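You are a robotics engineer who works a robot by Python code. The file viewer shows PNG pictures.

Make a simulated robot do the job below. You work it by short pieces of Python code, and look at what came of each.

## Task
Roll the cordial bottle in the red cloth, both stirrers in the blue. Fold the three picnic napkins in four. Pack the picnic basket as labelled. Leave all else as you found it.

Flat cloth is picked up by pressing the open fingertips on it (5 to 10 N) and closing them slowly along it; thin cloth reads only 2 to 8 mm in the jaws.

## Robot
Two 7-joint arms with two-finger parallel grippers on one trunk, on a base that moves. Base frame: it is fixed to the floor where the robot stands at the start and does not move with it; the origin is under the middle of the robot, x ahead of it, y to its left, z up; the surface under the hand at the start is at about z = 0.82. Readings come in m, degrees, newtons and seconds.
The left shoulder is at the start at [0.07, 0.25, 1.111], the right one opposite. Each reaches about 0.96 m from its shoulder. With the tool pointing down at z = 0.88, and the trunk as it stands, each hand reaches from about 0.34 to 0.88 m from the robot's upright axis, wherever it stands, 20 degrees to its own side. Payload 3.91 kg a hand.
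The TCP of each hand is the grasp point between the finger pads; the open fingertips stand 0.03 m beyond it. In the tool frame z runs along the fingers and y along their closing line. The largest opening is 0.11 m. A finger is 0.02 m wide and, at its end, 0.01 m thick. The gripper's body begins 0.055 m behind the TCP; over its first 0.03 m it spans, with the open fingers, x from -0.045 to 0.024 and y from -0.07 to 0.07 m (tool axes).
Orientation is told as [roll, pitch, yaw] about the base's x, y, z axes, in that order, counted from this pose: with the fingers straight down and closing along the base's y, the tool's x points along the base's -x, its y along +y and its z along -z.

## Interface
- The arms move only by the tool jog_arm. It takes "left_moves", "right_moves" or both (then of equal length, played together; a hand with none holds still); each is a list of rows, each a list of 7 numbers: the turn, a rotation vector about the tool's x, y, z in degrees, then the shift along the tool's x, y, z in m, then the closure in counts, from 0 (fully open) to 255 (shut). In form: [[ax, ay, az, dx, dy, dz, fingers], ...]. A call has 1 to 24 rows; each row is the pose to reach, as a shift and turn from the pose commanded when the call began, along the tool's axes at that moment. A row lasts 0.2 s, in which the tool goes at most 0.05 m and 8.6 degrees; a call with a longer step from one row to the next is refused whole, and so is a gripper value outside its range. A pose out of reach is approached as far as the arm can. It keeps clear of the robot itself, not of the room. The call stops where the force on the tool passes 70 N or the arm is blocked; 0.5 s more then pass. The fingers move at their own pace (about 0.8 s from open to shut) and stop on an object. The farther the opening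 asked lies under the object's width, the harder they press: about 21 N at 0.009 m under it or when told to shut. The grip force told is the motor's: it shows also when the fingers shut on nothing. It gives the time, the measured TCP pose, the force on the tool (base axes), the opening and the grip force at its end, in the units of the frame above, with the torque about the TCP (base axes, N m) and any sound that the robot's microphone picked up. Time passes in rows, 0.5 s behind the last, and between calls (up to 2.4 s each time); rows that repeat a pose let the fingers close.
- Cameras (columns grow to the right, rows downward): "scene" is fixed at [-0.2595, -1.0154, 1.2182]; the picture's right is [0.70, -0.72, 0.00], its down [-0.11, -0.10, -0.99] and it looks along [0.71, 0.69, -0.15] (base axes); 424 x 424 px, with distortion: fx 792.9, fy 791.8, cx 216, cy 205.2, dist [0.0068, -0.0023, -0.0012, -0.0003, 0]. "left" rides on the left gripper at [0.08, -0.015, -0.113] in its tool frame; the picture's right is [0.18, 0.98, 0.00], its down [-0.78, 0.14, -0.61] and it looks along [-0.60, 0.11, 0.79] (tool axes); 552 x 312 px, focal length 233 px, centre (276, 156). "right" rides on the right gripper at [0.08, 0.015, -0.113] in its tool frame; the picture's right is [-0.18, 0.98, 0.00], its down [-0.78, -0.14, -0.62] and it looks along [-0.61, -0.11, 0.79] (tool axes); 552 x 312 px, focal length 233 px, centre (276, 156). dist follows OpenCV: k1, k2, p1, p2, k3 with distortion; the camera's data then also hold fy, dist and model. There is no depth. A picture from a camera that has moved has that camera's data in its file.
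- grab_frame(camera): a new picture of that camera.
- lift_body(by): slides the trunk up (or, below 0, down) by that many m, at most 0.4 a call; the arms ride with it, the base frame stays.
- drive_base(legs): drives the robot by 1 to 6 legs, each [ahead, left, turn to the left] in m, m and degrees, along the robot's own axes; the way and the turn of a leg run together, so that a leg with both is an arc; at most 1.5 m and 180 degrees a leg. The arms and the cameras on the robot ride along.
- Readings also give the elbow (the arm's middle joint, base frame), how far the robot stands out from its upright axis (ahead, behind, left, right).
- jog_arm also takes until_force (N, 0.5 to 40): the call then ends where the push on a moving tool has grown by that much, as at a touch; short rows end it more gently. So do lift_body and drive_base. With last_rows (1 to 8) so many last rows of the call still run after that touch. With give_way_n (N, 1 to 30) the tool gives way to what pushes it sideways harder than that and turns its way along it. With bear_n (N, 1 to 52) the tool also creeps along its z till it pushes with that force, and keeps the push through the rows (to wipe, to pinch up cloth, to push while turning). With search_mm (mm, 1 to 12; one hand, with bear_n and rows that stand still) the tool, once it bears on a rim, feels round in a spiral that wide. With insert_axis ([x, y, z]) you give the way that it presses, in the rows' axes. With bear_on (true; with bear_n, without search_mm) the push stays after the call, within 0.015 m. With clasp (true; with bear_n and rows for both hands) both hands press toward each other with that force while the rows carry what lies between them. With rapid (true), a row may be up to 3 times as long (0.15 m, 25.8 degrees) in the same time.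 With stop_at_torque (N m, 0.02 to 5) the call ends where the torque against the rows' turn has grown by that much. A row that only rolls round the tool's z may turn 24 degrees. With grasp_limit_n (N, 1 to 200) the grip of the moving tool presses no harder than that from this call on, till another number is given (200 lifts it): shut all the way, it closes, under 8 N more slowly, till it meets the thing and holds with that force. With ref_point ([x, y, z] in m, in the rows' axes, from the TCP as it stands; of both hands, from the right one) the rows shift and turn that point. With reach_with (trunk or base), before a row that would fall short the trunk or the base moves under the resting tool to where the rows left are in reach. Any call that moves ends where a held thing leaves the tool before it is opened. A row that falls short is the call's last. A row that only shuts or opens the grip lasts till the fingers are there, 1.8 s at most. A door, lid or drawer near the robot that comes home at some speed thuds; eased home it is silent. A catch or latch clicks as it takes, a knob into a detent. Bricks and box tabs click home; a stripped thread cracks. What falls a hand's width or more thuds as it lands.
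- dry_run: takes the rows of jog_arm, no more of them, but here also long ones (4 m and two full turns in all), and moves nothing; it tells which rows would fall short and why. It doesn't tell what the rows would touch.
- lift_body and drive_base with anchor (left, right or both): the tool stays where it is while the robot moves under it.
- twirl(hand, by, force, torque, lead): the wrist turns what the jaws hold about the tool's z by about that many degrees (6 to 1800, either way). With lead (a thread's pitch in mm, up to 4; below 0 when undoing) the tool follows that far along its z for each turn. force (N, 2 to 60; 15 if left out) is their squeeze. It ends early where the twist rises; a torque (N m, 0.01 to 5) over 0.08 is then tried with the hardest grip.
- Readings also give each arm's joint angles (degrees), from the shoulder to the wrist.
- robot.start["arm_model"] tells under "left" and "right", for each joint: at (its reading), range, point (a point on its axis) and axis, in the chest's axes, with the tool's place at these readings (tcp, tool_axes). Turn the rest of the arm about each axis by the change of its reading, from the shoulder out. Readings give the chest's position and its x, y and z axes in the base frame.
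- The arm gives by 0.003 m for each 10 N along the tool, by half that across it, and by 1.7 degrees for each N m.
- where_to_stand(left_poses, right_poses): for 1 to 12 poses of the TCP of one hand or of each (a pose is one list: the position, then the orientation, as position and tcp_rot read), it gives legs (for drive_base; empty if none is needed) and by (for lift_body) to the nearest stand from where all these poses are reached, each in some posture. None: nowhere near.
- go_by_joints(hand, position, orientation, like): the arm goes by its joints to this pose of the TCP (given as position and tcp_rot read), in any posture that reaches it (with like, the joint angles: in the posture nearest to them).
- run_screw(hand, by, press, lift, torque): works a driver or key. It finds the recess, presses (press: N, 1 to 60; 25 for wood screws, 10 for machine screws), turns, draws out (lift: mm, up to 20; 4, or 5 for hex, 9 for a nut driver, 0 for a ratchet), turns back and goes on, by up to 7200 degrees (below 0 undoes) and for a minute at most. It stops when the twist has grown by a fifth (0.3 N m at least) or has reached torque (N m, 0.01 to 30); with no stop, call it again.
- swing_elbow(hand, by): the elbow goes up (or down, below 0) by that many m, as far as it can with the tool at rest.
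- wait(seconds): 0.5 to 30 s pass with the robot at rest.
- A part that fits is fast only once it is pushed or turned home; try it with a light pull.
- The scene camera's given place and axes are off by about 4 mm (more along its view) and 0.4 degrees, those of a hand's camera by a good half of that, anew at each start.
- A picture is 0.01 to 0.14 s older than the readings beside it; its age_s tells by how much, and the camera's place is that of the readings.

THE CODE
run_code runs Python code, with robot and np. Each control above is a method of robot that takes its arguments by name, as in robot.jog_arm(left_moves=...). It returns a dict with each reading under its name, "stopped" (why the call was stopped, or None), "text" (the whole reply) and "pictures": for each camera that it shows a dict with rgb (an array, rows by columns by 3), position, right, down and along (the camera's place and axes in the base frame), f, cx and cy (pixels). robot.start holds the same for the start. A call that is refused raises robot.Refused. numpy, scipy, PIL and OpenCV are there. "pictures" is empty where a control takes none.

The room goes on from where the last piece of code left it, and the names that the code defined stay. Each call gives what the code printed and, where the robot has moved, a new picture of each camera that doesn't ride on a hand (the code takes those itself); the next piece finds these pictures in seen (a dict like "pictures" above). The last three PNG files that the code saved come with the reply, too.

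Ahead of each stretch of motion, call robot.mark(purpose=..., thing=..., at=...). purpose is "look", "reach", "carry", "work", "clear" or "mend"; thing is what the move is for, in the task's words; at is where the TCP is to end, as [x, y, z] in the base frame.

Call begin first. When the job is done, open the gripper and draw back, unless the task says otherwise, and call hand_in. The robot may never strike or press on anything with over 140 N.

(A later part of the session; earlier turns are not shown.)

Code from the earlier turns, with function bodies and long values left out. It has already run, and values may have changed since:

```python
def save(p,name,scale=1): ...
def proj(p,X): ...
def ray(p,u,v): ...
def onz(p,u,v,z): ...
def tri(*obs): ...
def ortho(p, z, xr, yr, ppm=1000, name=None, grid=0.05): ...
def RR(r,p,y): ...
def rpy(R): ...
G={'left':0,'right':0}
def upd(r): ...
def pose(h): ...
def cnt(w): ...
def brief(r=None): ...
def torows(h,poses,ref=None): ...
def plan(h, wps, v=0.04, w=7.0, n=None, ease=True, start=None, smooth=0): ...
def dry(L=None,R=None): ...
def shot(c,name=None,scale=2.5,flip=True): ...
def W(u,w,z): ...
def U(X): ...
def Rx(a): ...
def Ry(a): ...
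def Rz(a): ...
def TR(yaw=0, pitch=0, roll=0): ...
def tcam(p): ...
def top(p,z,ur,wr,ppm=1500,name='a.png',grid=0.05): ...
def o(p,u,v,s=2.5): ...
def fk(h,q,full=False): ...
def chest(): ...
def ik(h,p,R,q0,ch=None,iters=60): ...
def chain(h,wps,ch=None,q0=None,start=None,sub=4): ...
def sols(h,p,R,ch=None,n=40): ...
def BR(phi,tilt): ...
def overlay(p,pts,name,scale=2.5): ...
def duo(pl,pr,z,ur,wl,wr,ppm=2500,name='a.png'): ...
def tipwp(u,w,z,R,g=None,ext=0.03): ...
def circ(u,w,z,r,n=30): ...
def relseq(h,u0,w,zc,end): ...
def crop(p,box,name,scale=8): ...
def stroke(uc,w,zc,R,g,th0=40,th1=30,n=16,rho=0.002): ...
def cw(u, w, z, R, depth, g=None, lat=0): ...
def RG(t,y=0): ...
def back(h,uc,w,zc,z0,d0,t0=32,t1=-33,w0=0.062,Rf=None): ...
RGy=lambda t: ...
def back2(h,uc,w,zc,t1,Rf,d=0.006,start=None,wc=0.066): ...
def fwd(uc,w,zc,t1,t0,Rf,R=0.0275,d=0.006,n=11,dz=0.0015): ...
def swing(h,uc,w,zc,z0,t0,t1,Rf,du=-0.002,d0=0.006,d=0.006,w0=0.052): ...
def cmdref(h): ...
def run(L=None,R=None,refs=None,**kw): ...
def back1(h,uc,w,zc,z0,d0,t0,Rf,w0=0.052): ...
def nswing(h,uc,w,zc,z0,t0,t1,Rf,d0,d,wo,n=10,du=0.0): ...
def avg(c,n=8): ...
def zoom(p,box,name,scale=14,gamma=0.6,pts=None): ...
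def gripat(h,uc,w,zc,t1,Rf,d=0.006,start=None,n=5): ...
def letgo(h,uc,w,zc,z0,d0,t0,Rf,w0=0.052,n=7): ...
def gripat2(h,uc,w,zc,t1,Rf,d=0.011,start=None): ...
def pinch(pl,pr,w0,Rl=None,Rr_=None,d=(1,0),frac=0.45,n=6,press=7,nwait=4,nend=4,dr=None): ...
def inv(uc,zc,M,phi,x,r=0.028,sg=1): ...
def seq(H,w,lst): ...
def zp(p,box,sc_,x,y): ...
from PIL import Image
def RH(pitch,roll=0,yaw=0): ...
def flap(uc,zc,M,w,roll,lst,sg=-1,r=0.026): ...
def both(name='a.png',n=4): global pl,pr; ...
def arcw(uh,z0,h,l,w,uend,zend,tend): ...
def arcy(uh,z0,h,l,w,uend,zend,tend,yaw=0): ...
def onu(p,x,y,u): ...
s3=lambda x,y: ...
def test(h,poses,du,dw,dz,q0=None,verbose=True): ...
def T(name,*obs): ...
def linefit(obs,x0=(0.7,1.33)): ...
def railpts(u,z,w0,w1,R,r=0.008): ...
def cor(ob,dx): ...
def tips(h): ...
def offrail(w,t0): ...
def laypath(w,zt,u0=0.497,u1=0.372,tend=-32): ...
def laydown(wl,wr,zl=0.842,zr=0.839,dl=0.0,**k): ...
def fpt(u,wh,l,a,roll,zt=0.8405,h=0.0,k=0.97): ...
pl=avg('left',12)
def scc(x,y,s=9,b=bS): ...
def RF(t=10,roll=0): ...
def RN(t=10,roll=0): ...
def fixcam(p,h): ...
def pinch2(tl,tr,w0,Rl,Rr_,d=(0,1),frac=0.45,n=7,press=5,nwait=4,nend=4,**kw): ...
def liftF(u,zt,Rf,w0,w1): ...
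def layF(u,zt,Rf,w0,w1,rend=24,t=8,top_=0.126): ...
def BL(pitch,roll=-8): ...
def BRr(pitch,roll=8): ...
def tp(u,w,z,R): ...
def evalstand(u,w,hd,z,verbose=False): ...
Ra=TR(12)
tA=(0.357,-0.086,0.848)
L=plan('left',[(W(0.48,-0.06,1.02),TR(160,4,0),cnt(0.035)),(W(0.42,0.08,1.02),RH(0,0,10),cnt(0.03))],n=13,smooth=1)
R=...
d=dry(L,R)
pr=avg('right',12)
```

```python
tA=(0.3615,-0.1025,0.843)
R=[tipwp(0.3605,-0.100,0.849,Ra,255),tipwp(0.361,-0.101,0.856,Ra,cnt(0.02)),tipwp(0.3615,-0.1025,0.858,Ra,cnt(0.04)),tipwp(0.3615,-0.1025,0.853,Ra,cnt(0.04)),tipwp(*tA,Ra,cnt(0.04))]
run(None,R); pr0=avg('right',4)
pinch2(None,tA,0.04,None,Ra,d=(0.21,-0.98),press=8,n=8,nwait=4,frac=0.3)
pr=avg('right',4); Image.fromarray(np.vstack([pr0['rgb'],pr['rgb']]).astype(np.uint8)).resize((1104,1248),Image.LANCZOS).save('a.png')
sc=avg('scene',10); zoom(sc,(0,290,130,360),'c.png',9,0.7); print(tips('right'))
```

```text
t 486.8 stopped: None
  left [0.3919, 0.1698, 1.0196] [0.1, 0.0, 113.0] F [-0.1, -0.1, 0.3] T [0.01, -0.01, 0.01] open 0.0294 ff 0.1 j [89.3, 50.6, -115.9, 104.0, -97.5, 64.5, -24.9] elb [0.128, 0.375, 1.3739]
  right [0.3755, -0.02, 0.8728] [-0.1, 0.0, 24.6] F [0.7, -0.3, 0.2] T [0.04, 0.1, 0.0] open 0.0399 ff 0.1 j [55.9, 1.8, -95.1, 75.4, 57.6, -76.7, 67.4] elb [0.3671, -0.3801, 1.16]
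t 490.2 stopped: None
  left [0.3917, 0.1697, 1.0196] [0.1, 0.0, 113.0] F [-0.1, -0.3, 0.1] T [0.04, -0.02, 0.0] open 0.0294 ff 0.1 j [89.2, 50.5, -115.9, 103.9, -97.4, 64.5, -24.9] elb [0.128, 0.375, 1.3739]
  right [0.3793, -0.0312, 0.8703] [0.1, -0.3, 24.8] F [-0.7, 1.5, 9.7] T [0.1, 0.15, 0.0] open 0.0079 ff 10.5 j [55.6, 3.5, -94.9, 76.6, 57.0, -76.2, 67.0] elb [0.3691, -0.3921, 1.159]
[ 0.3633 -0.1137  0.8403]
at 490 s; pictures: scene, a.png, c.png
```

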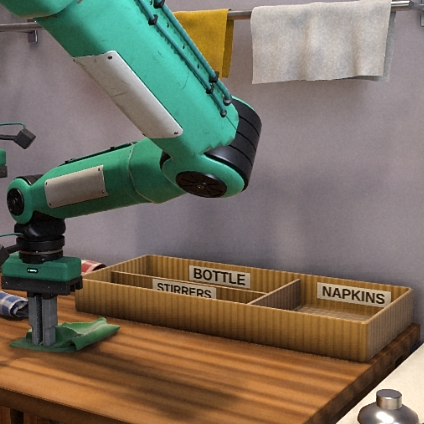

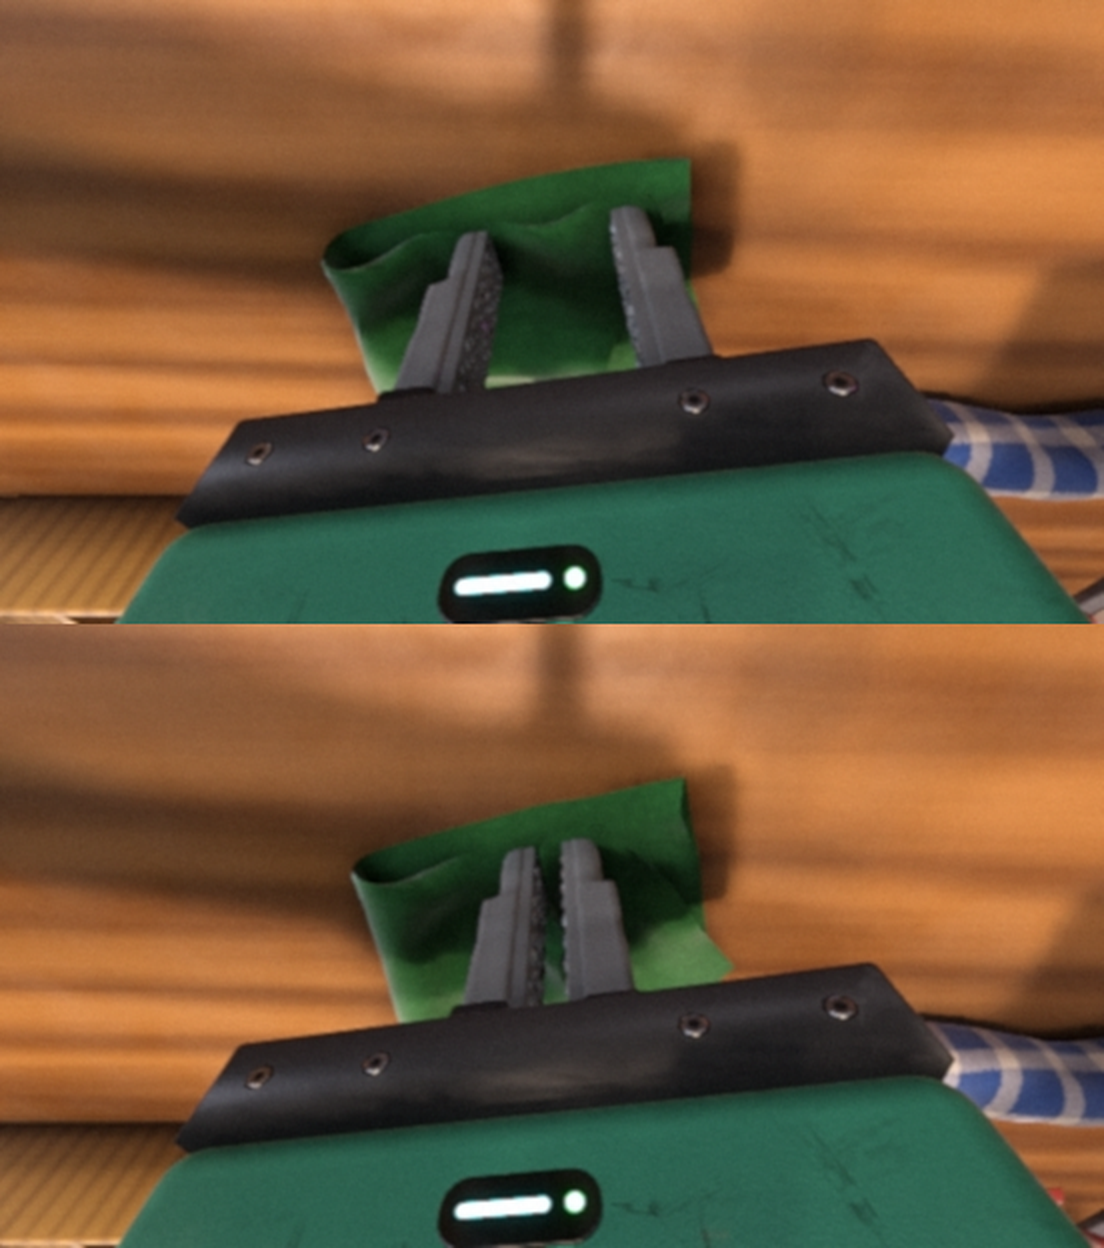

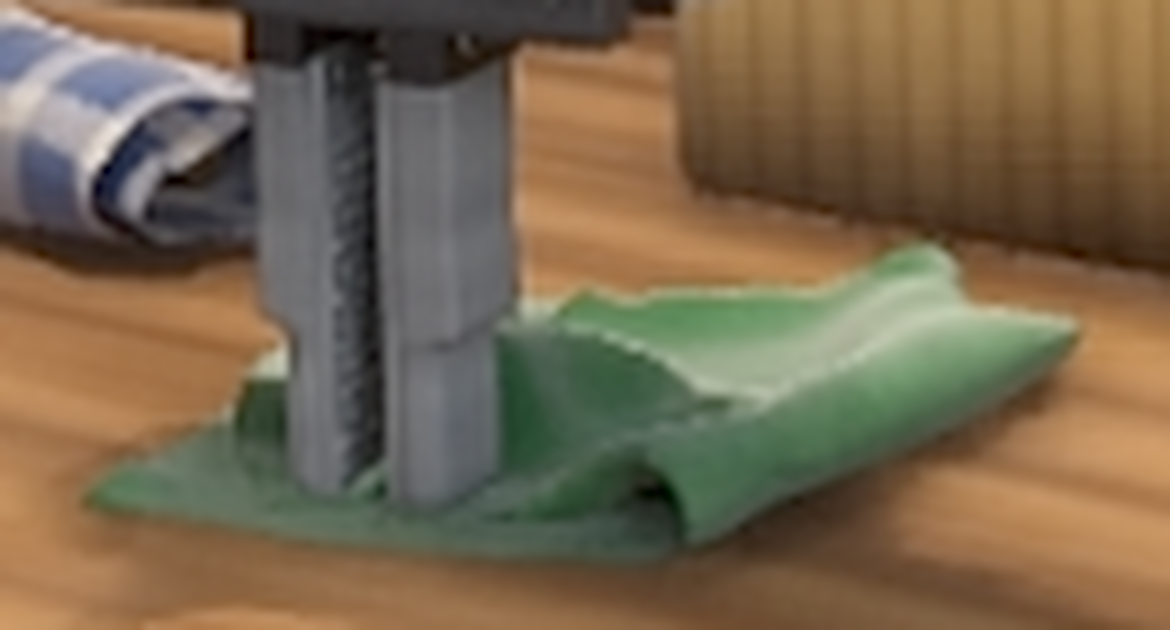

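```python
R=plan('right',[tipwp(0.3635,-0.114,0.848,Ra,255),tipwp(0.365,-0.122,0.875,Ra,255)],n=5,v=0.01)
run(None,R)
pr=avg('right',4); Image.fromarray(pr['rgb'].astype(np.uint8)).resize((1104,624),Image.LANCZOS).save('a.png')
sc=avg('scene',10); zoom(sc,(0,280,130,360),'c.png',9,0.7); print(tips('right'))
```

```text
t 491.5 stopped: None
  left [0.3919, 0.1697, 1.0197] [0.1, 0.0, 113.0] F [-0.1, -0.2, 0.3] T [0.04, -0.01, 0.0] open 0.0294 ff 0.1 j [89.3, 50.6, -115.9, 104.0, -97.5, 64.5, -24.9] elb [0.128, 0.375, 1.3739]
  right [0.3834, -0.0395, 0.9043] [-0.1, 0.2, 24.7] F [0.7, -0.1, 0.0] T [0.02, 0.11, 0.0] open 0.004 ff 3.2 j [57.7, 5.6, -93.1, 81.5, 58.6, -79.9, 68.0] elb [0.3798, -0.404, 1.171]
[ 0.3652 -0.1229  0.8743]
at 492 s; pictures: scene, a.png, c.png
```

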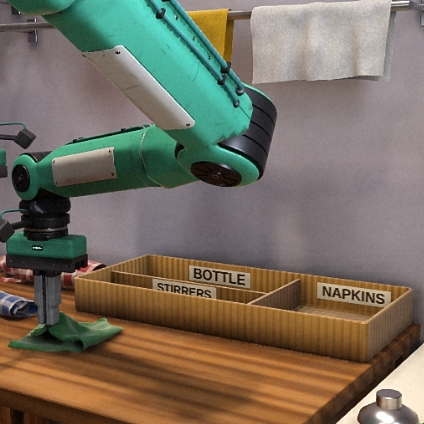

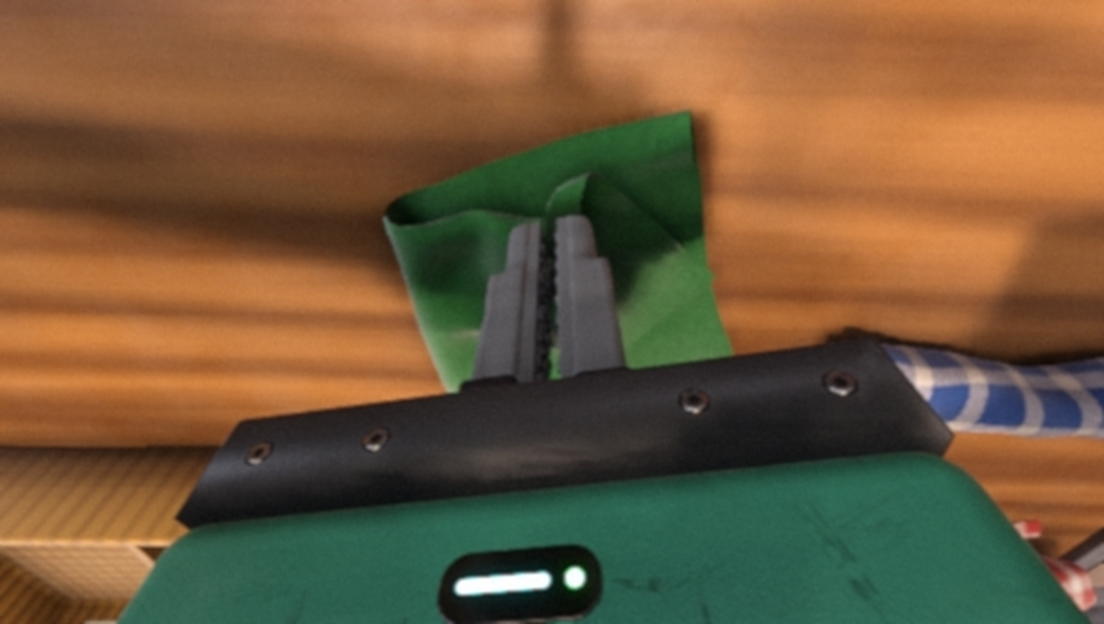

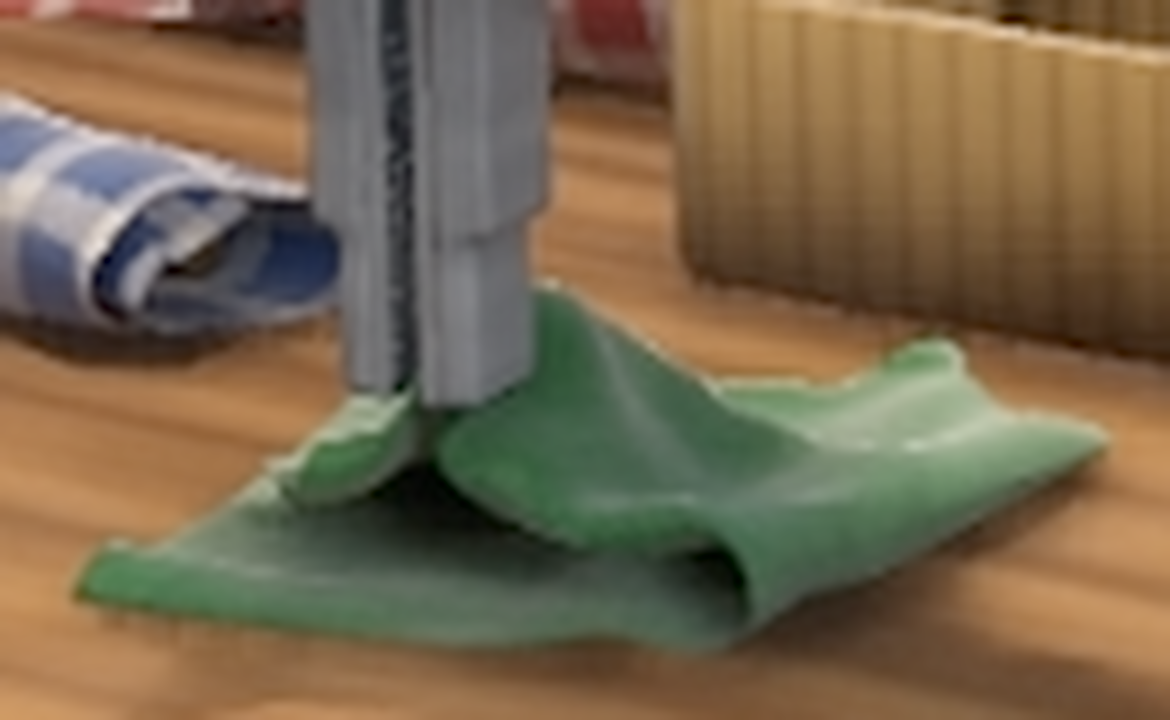

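```python
robot.mark(purpose="mend",thing="green picnic napkin",at=list(map(float,tipwp(0.392,-0.272,0.853,TR(12,0,25))[0])))
Rw=[tipwp(0.369,-0.145,0.905,TR(12,0,0),255),tipwp(0.376,-0.185,0.918,TR(12,0,4),255),tipwp(0.384,-0.23,0.90,TR(12,0,13),255),tipwp(0.390,-0.262,0.868,TR(12,0,22),255),tipwp(0.392,-0.272,0.853,TR(12,0,25),255)]
R=plan('right',Rw,n=11,smooth=1)
d=dry(None,R)
if 'every row' in d['text']:
    run(None,R,grasp_limit_n=200)
    pr=avg('right',4); Image.fromarray(pr['rgb'].astype(np.uint8)).resize((1104,624),Image.LANCZOS).save('a.png')
    sc=avg('scene',10); zoom(sc,(0,280,170,380),'c.png',7,0.7); print(tips('right'))
```

```text
every row is in reach
t 494.3 stopped: None
  left [0.3922, 0.1696, 1.0196] [0.1, 0.0, 113.0] F [-0.1, -0.5, 0.3] T [0.07, -0.02, 0.01] open 0.0294 ff 0.1 j [90.1, 50.4, -117.0, 103.9, -97.0, 63.9, -25.0] elb [0.1291, 0.3751, 1.3771]
  right [0.4445, -0.1921, 0.8802] [24.2, -5.2, 23.5] F [0.7, -0.1, 0.2] T [0.04, 0.1, 0.05] open 0.004 ff 2.7 j [49.1, 34.4, -84.1, 92.7, 68.8, -53.2, 43.5] elb [0.3471, -0.6079, 1.164]
[ 0.3915 -0.2726  0.8529]
at 494 s; pictures: scene, a.png, c.png
```

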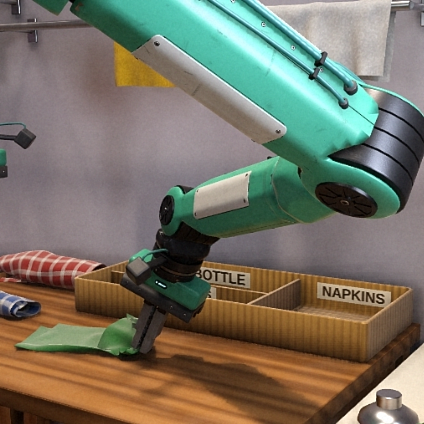

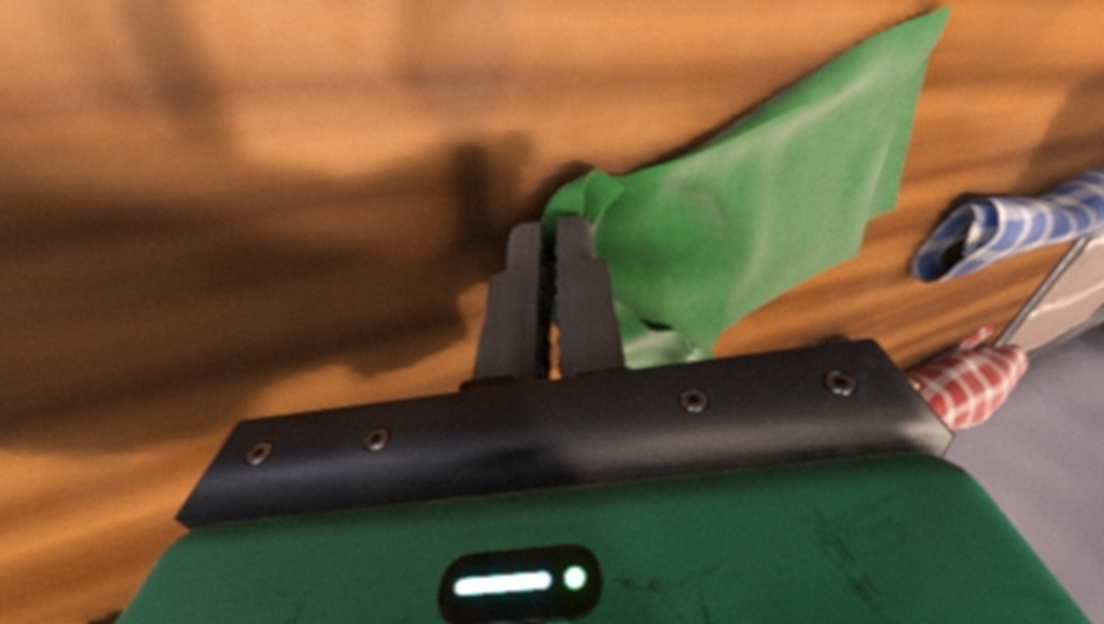

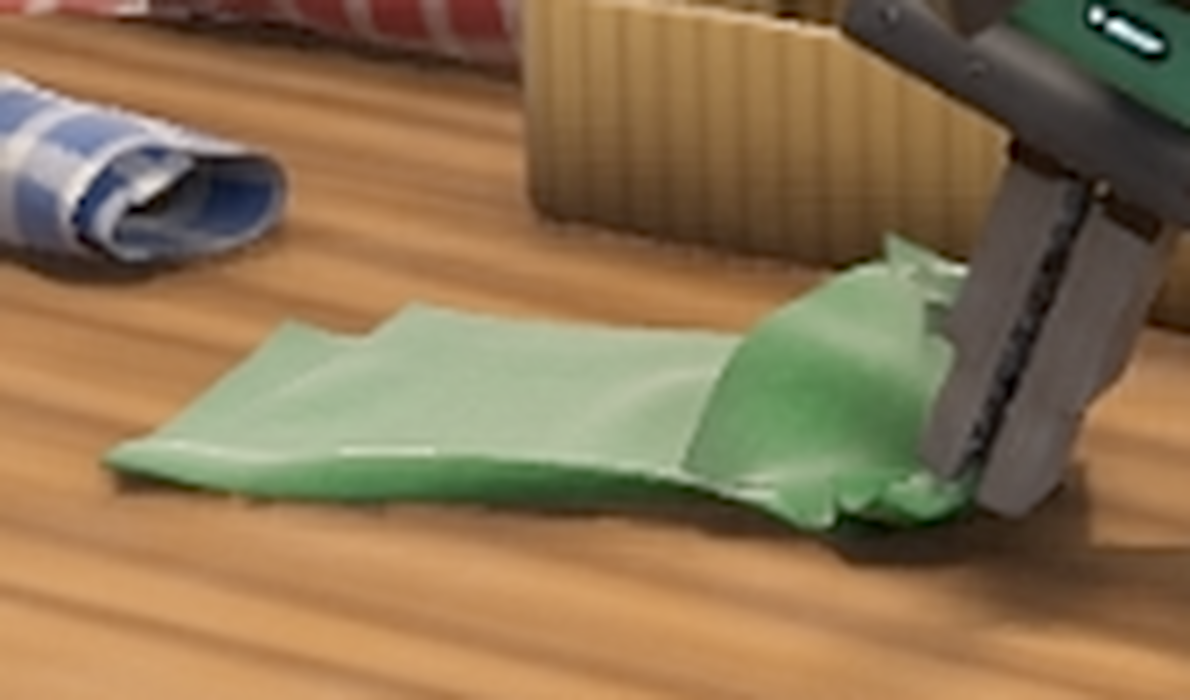

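```python
Rx_=TR(12,0,25)
robot.mark(purpose="mend",thing="green picnic napkin",at=list(map(float,W(0.40,-0.28,0.96))))
R=[tipwp(0.392,-0.272,0.853,Rx_,cnt(0.014))]
R+=plan('right',[tipwp(0.395,-0.288,0.852,Rx_,cnt(0.014)),tipwp(0.399,-0.312,0.860,Rx_,cnt(0.014)),tipwp(0.40,-0.322,0.885,TR(16,0,21),cnt(0.016))],start=R[-1],n=6,ease=False)
R+=plan('right',[(W(0.41,-0.29,0.96),TR(102),cnt(0.03))],start=R[-1],n=13)
L=plan('left',[(W(0.37,-0.06,0.96),TR(102),cnt(0.03))],n=13); L=[(pose('left')[0],pose('left')[1],G['left'])]*7+L
d=dry(L,R)
if 'every row' in d['text']:
    run(L,R); both('a.png',6); sc=avg('scene',10); zoom(sc,(0,280,190,380),'c.png',6,0.7)
    duo(fixcam(pl,'left'),fixcam(pr,'right'),0.843,(0.30,0.53),(-0.16,0.0),(-0.35,-0.13),3000,'b.png')
```

```text
every row is in reach
t 499.4 stopped: None
  left [0.3735, 0.0238, 0.9597] [-0.1, -0.2, 114.5] F [-0.2, -0.2, 0.2] T [0.03, -0.03, 0.02] open 0.0294 ff 0.1 j [82.3, 34.4, -117.3, 106.5, -107.1, 62.2, -0.5] elb [0.2139, 0.307, 1.331]
  right [0.4647, -0.1932, 0.96] [0.2, -0.1, 114.7] F [0.6, -0.4, 0.0] T [0.06, 0.08, -0.01] open 0.029 ff 0.2 j [69.5, 27.4, -98.2, 96.0, 69.4, -74.9, -29.0] elb [0.416, -0.5472, 1.2551]
at 499 s; pictures: scene, a.png, c.png, b.png
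```

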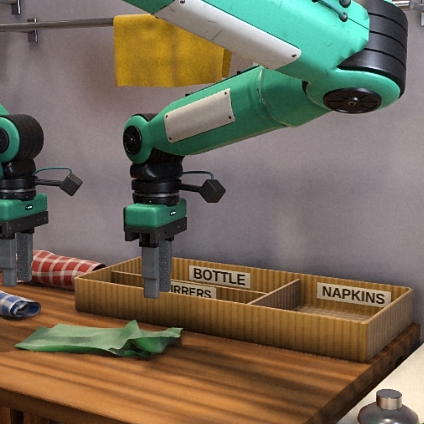

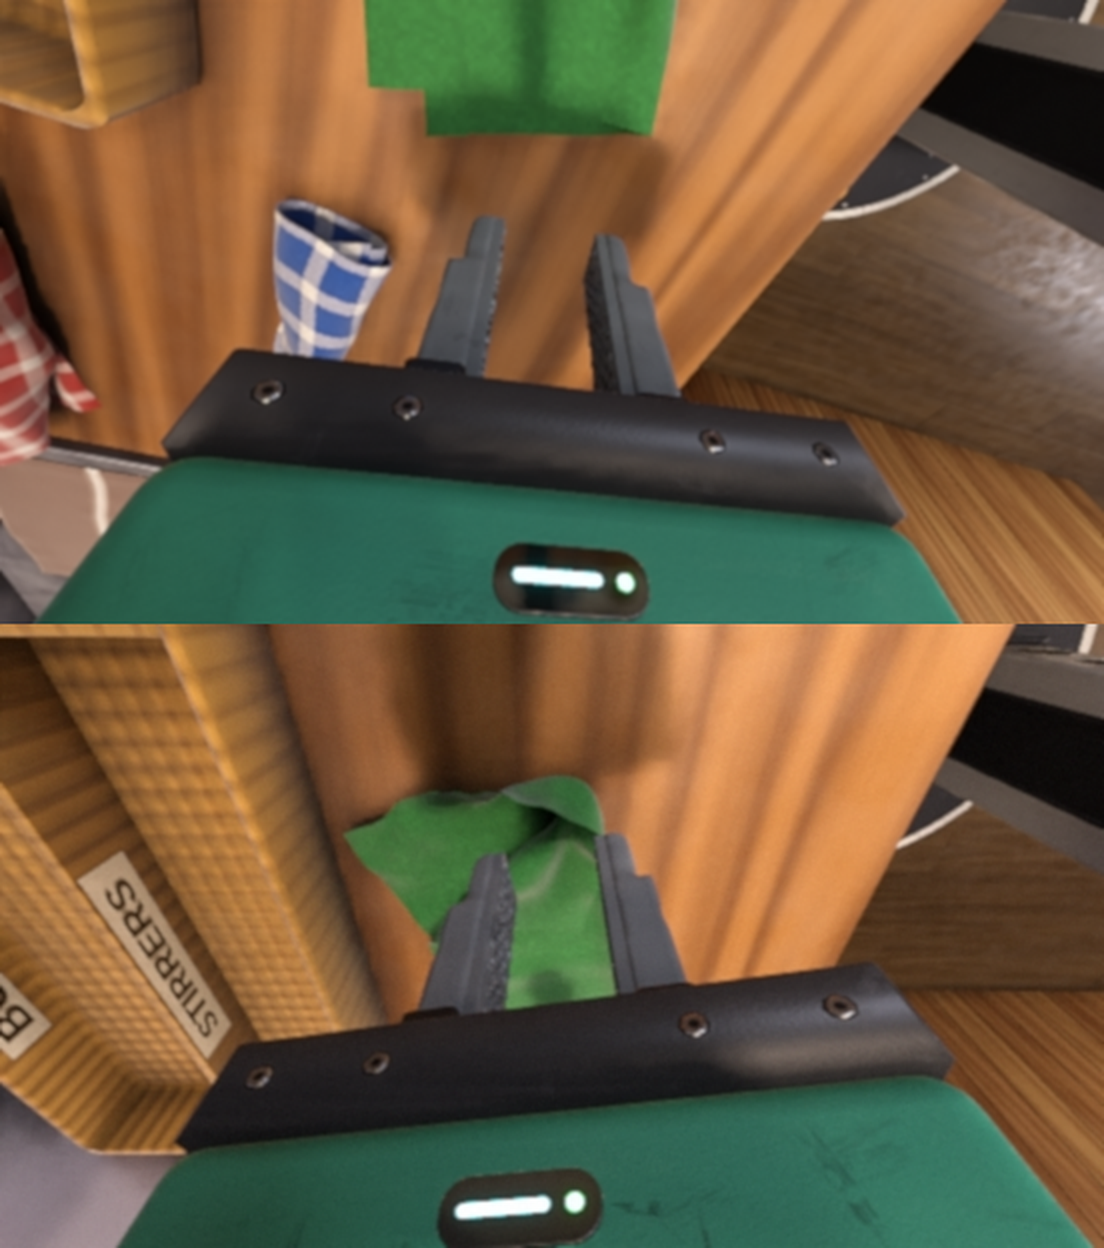

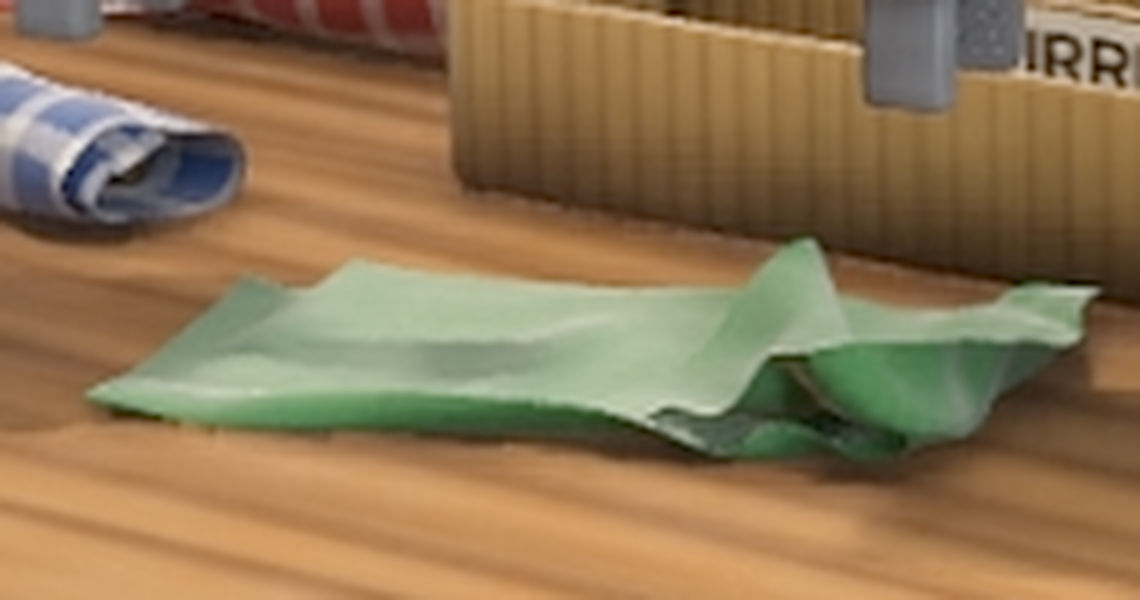

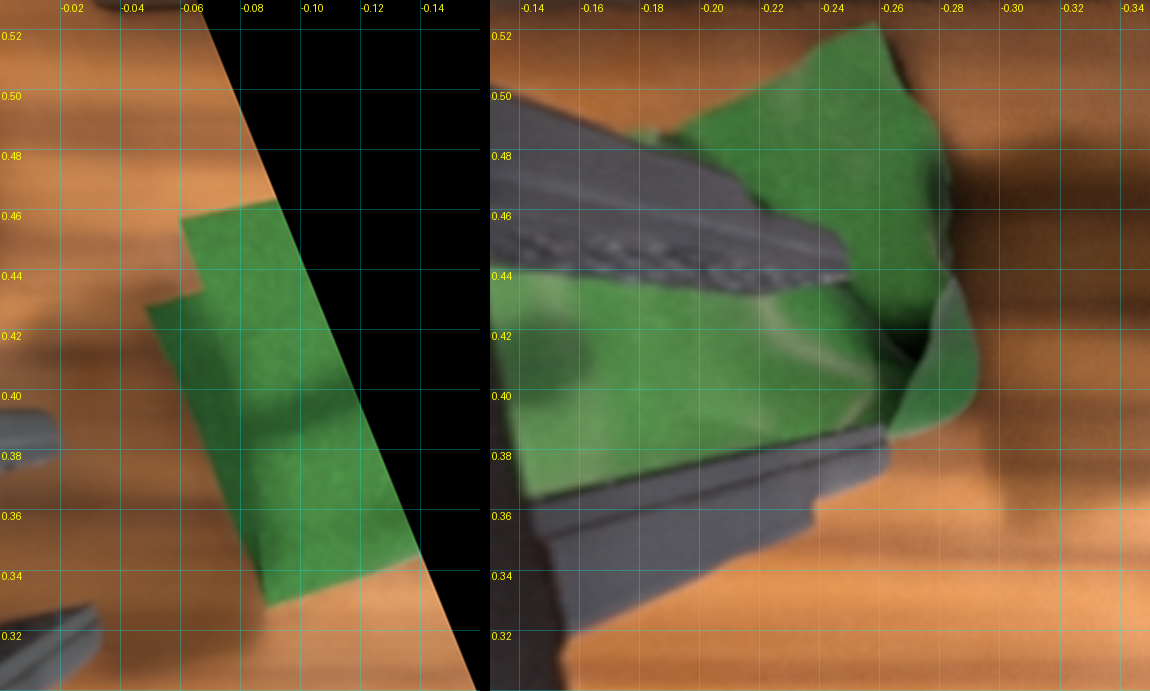

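```python
def pinch2(tl,tr,w0,Rl,Rr_,d=(0,1),frac=0.45,n=7,press=7,nwait=4,nend=4,**kw):
    seq={}
    for h,p,R in(('left',tl,Rl),('right',tr,Rr_)):
        if p is None: seq[h]=None; continue
        p=np.array(p,float); Q=[tipwp(*p,R,cnt(w0))]*nwait
        for i in range(1,n+1):
            w=w0*(1-i/n); ws=w0*(1-(i-0.4)/n); Q.append(tipwp(*(p+np.array([d[0],d[1],0])*frac*(w0-ws)),R,cnt(w)))
        Q.append(tipwp(*(p+np.array([d[0],d[1],0])*frac*w0),R,255))
        seq[h]=Q+[Q[-1]]*(nend-1)
    return run(seq['left'],seq['right'],bear_n=press,**kw)
Rb=TR(109); tB=(0.4065,-0.0600,0.844)
robot.mark(purpose="mend",thing="green picnic napkin",at=list(map(float,tipwp(*tB,Rb)[0])))
L=plan('left',[tipwp(0.404,-0.06,0.875,Rb,cnt(0.034)),tipwp(*tB,Rb,cnt(0.034))],n=6,smooth=1)
d=dry(L,None)
if 'every row' in d['text']:
    run(L,None); pl0=avg('left',4)
    pinch2(tB,None,0.034,Rb,None,d=(-0.946,-0.326),n=6)
    pl=avg('left',4); Image.fromarray(np.vstack([pl0['rgb'],pl['rgb']]).astype(np.uint8)).resize((1104,1248),Image.LANCZOS).save('a.png'); print(tips('left'))
```

```text
every row is in reach
t 501.0 stopped: None
  left [0.4103, 0.0304, 0.8737] [0.3, 0.0, 121.6] F [-0.2, -0.2, 0.2] T [0.04, -0.03, 0.01] open 0.0323 ff 0.1 j [74.0, 28.9, -117.4, 90.6, -107.2, 56.0, -1.0] elb [0.2282, 0.276, 1.2779]
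  right [0.4647, -0.1933, 0.96] [0.2, -0.1, 114.7] F [0.5, -0.4, 0.1] T [0.07, 0.08, 0.0] open 0.029 ff 0.1 j [69.5, 27.4, -98.2, 96.1, 69.4, -75.0, -29.0] elb [0.4159, -0.548, 1.2548]
t 504.0 stopped: None
  left [0.3969, 0.022, 0.8728] [-0.4, 0.5, 122.0] F [1.3, 0.5, 7.3] T [0.01, -0.1, 0.03] open 0.002 ff 20.6 j [73.6, 29.3, -117.8, 93.4, -110.4, 55.9, 3.1] elb [0.225, 0.277, 1.2759]
  right [0.4646, -0.1935, 0.9601] [0.2, -0.1, 114.7] F [0.6, -0.4, -0.1] T [0.06, 0.09, -0.01] open 0.029 ff 0.0 j [69.5, 27.4, -98.2, 96.0, 69.4, -74.9, -29.0] elb [0.4159, -0.5471, 1.255]
[ 0.3923 -0.066   0.8428]
at 504 s; pictures: scene, a.png
```

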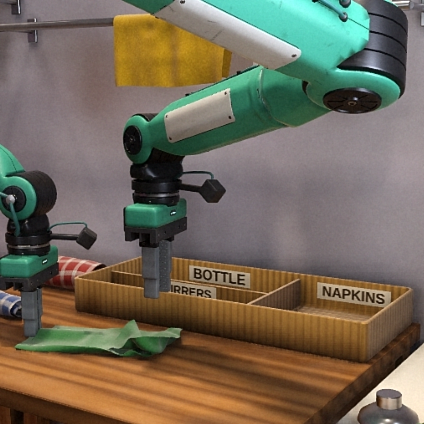

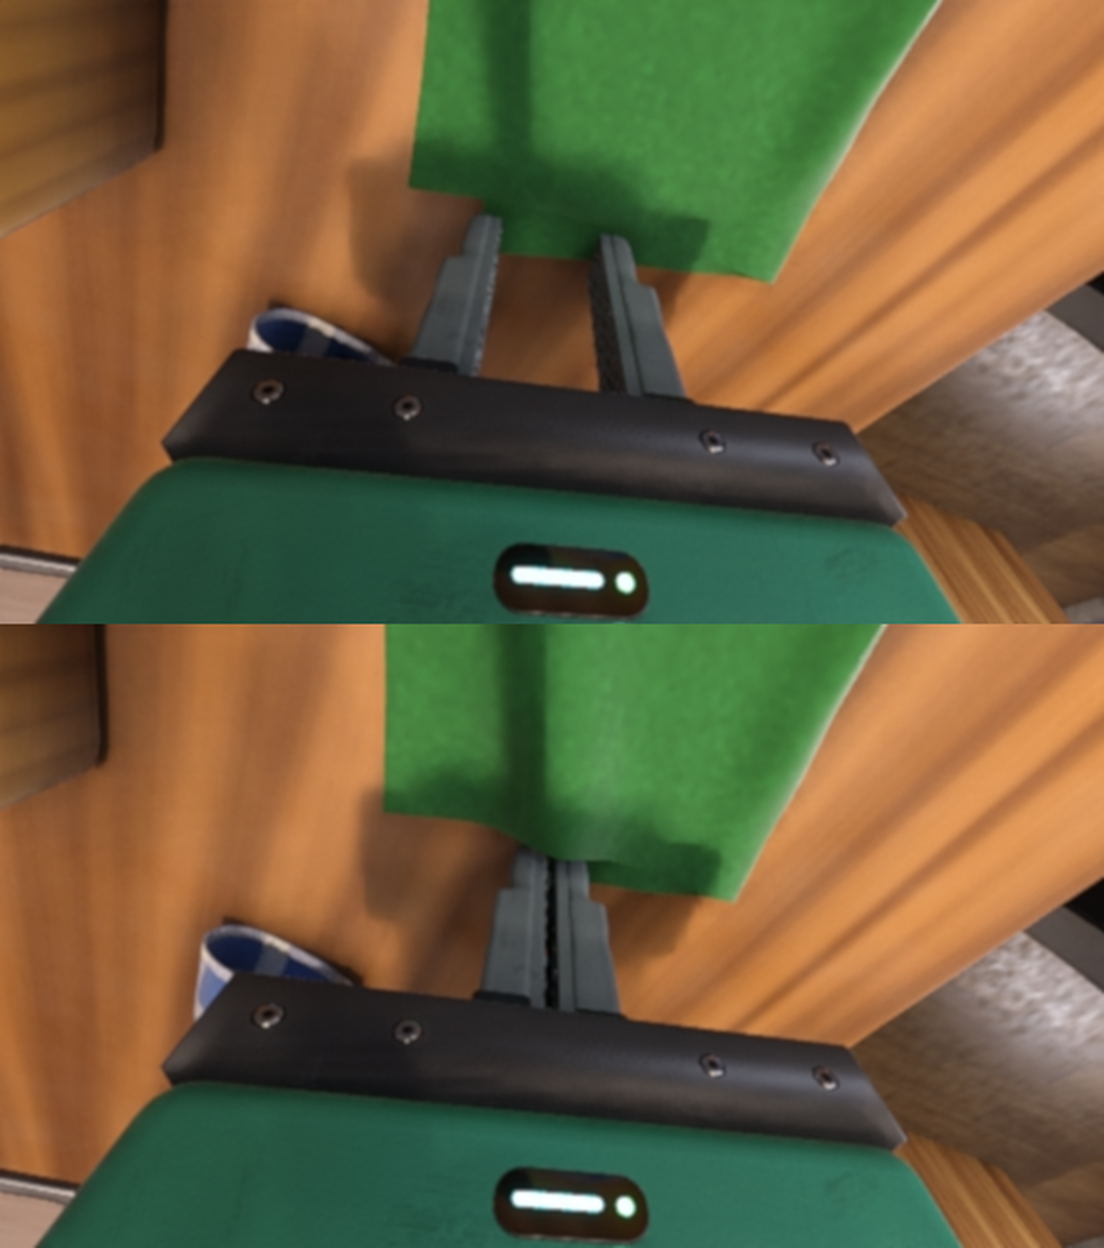

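```python
L=plan('left',[tipwp(0.389,-0.062,0.850,Rb,255),tipwp(0.360,-0.025,0.852,Rb,255)],n=7,v=0.012)
R=plan('right',[(W(0.465,-0.235,0.93),TR(112),cnt(0.034))],n=7)
d=dry(L,R)
if 'every row' in d['text']:
    run(L,R); both('a.png',6); sc=avg('scene',10); zoom(sc,(0,280,190,380),'c.png',6,0.7)
    top(fixcam(pr,'right'),0.841,(0.36,0.54),(-0.30,-0.10),4500,'b.png',0.02)
```

```text
every row is in reach
t 506.6 stopped: None
  left [0.3564, 0.0546, 0.8822] [0.1, -0.3, 121.4] F [-0.1, -0.5, -0.1] T [0.06, -0.01, 0.01] open 0.002 ff 20.9 j [74.6, 35.9, -119.3, 100.8, -113.2, 56.5, 3.9] elb [0.1963, 0.3119, 1.2871]
  right [0.5057, -0.1262, 0.9304] [0.0, -0.2, 124.8] F [0.6, -0.4, 0.0] T [0.06, 0.08, -0.01] open 0.035 ff 0.1 j [68.8, 16.1, -98.7, 78.5, 72.1, -72.0, -45.0] elb [0.4209, -0.47, 1.242]
at 507 s; pictures: scene, a.png, c.png, b.png
```

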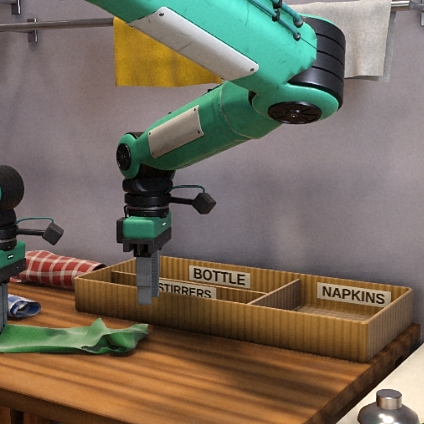

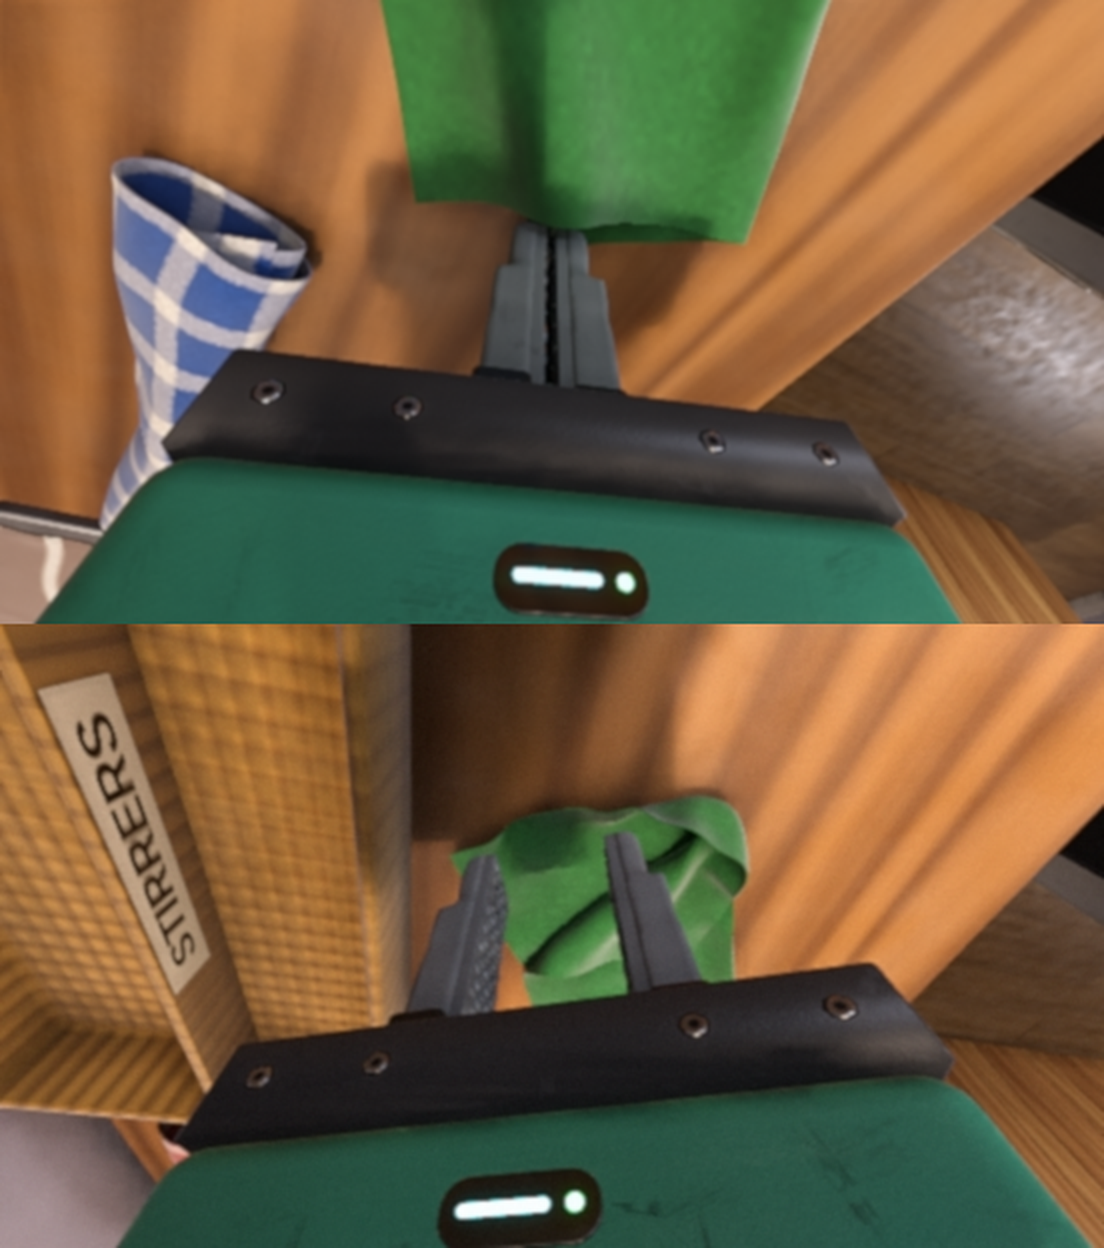

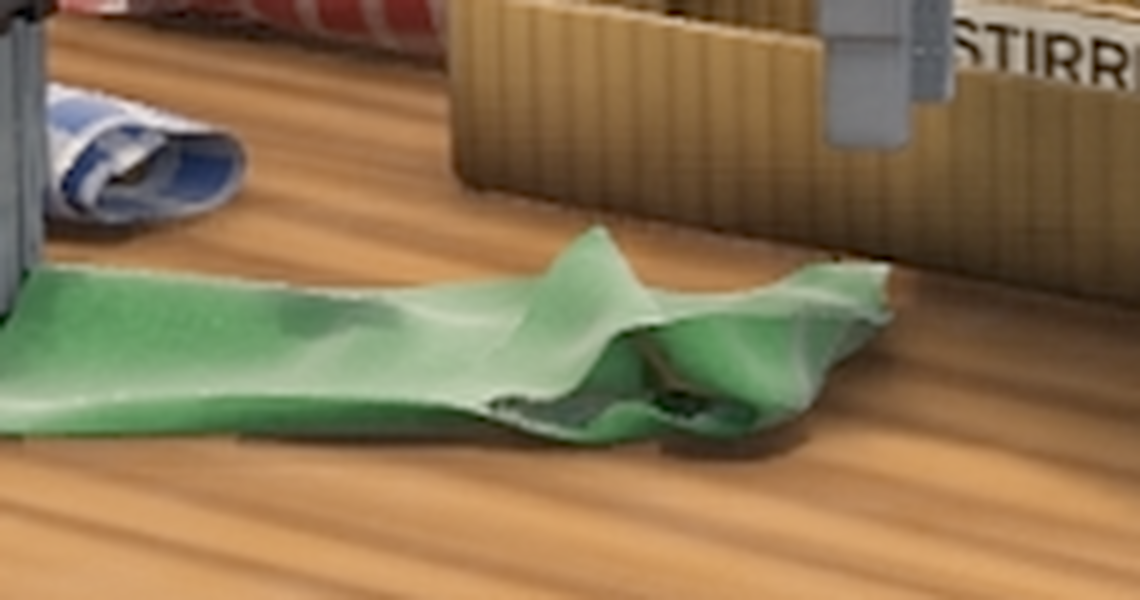

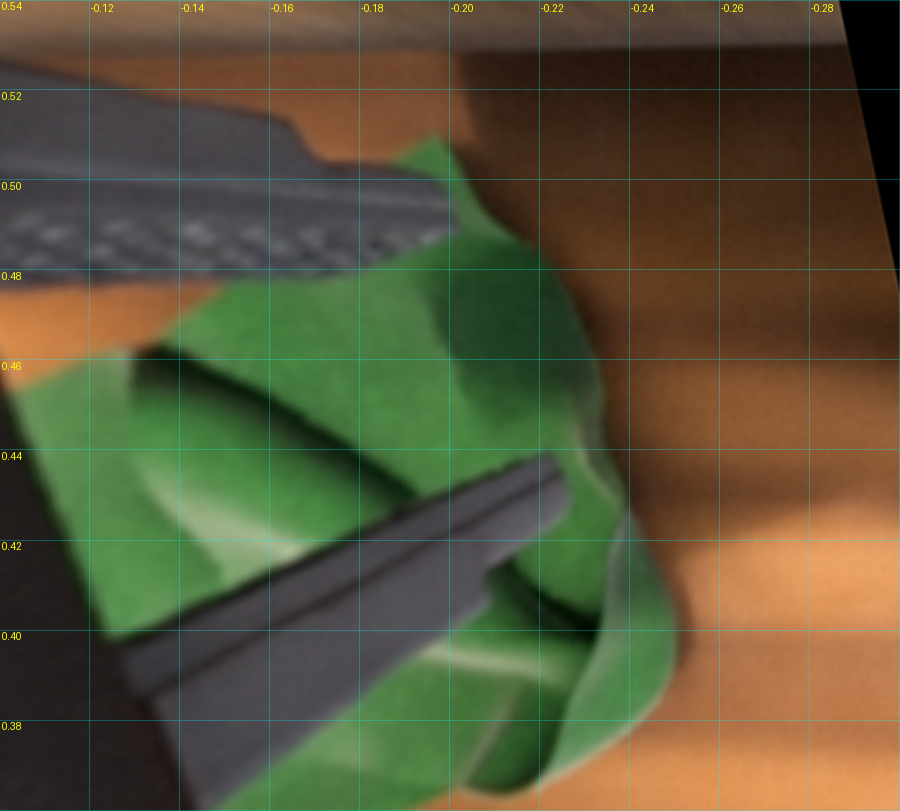

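```python
Rc=TR(120); tC=(0.479,-0.202,0.841)
robot.mark(purpose="mend",thing="green picnic napkin",at=list(map(float,tipwp(*tC,Rc)[0])))
R=plan('right',[tipwp(0.476,-0.205,0.872,Rc,cnt(0.034)),tipwp(*tC,Rc,cnt(0.034))],n=6,smooth=1)
d=dry(None,R)
if 'every row' in d['text']:
    run(None,R); pr0=avg('right',4)
    pinch2(None,tC,0.034,None,Rc,d=(-0.866,-0.5),n=6)
    pr=avg('right',4); Image.fromarray(np.vstack([pr0['rgb'],pr['rgb']]).astype(np.uint8)).resize((1104,1248),Image.LANCZOS).save('a.png'); print(tips('left'),tips('right'))
```

```text
every row is in reach
t 508.8 stopped: None
  left [0.3564, 0.0551, 0.8821] [0.1, -0.3, 121.4] F [-0.1, -0.5, -0.2] T [0.08, -0.02, 0.01] open 0.002 ff 21.2 j [74.6, 36.0, -119.3, 100.8, -113.2, 56.4, 3.8] elb [0.1963, 0.3119, 1.2871]
  right [0.5114, -0.0917, 0.8704] [0.0, 0.1, 132.7] F [0.5, -0.4, 0.2] T [0.06, 0.07, 0.0] open 0.034 ff 0.1 j [64.2, 8.2, -99.7, 64.8, 70.9, -67.8, -57.1] elb [0.4039, -0.4182, 1.209]
t 511.7 stopped: None
  left [0.3564, 0.0551, 0.882] [0.1, -0.3, 121.4] F [-0.1, -0.4, -0.4] T [0.06, -0.02, 0.0] open 0.002 ff 21.0 j [74.6, 35.9, -119.3, 100.7, -113.1, 56.4, 3.7] elb [0.1963, 0.3119, 1.2871]
  right [0.5008, -0.101, 0.8687] [-0.4, 0.2, 132.9] F [1.5, 0.8, 7.6] T [0.01, 0.02, 0.01] open 0.0023 ff 16.8 j [63.8, 10.1, -100.1, 68.4, 69.3, -67.5, -55.0] elb [0.404, -0.4321, 1.2071]
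[ 0.3597 -0.0245  0.852 ] [ 0.4666 -0.2086  0.8387]
at 512 s; pictures: scene, a.png
```

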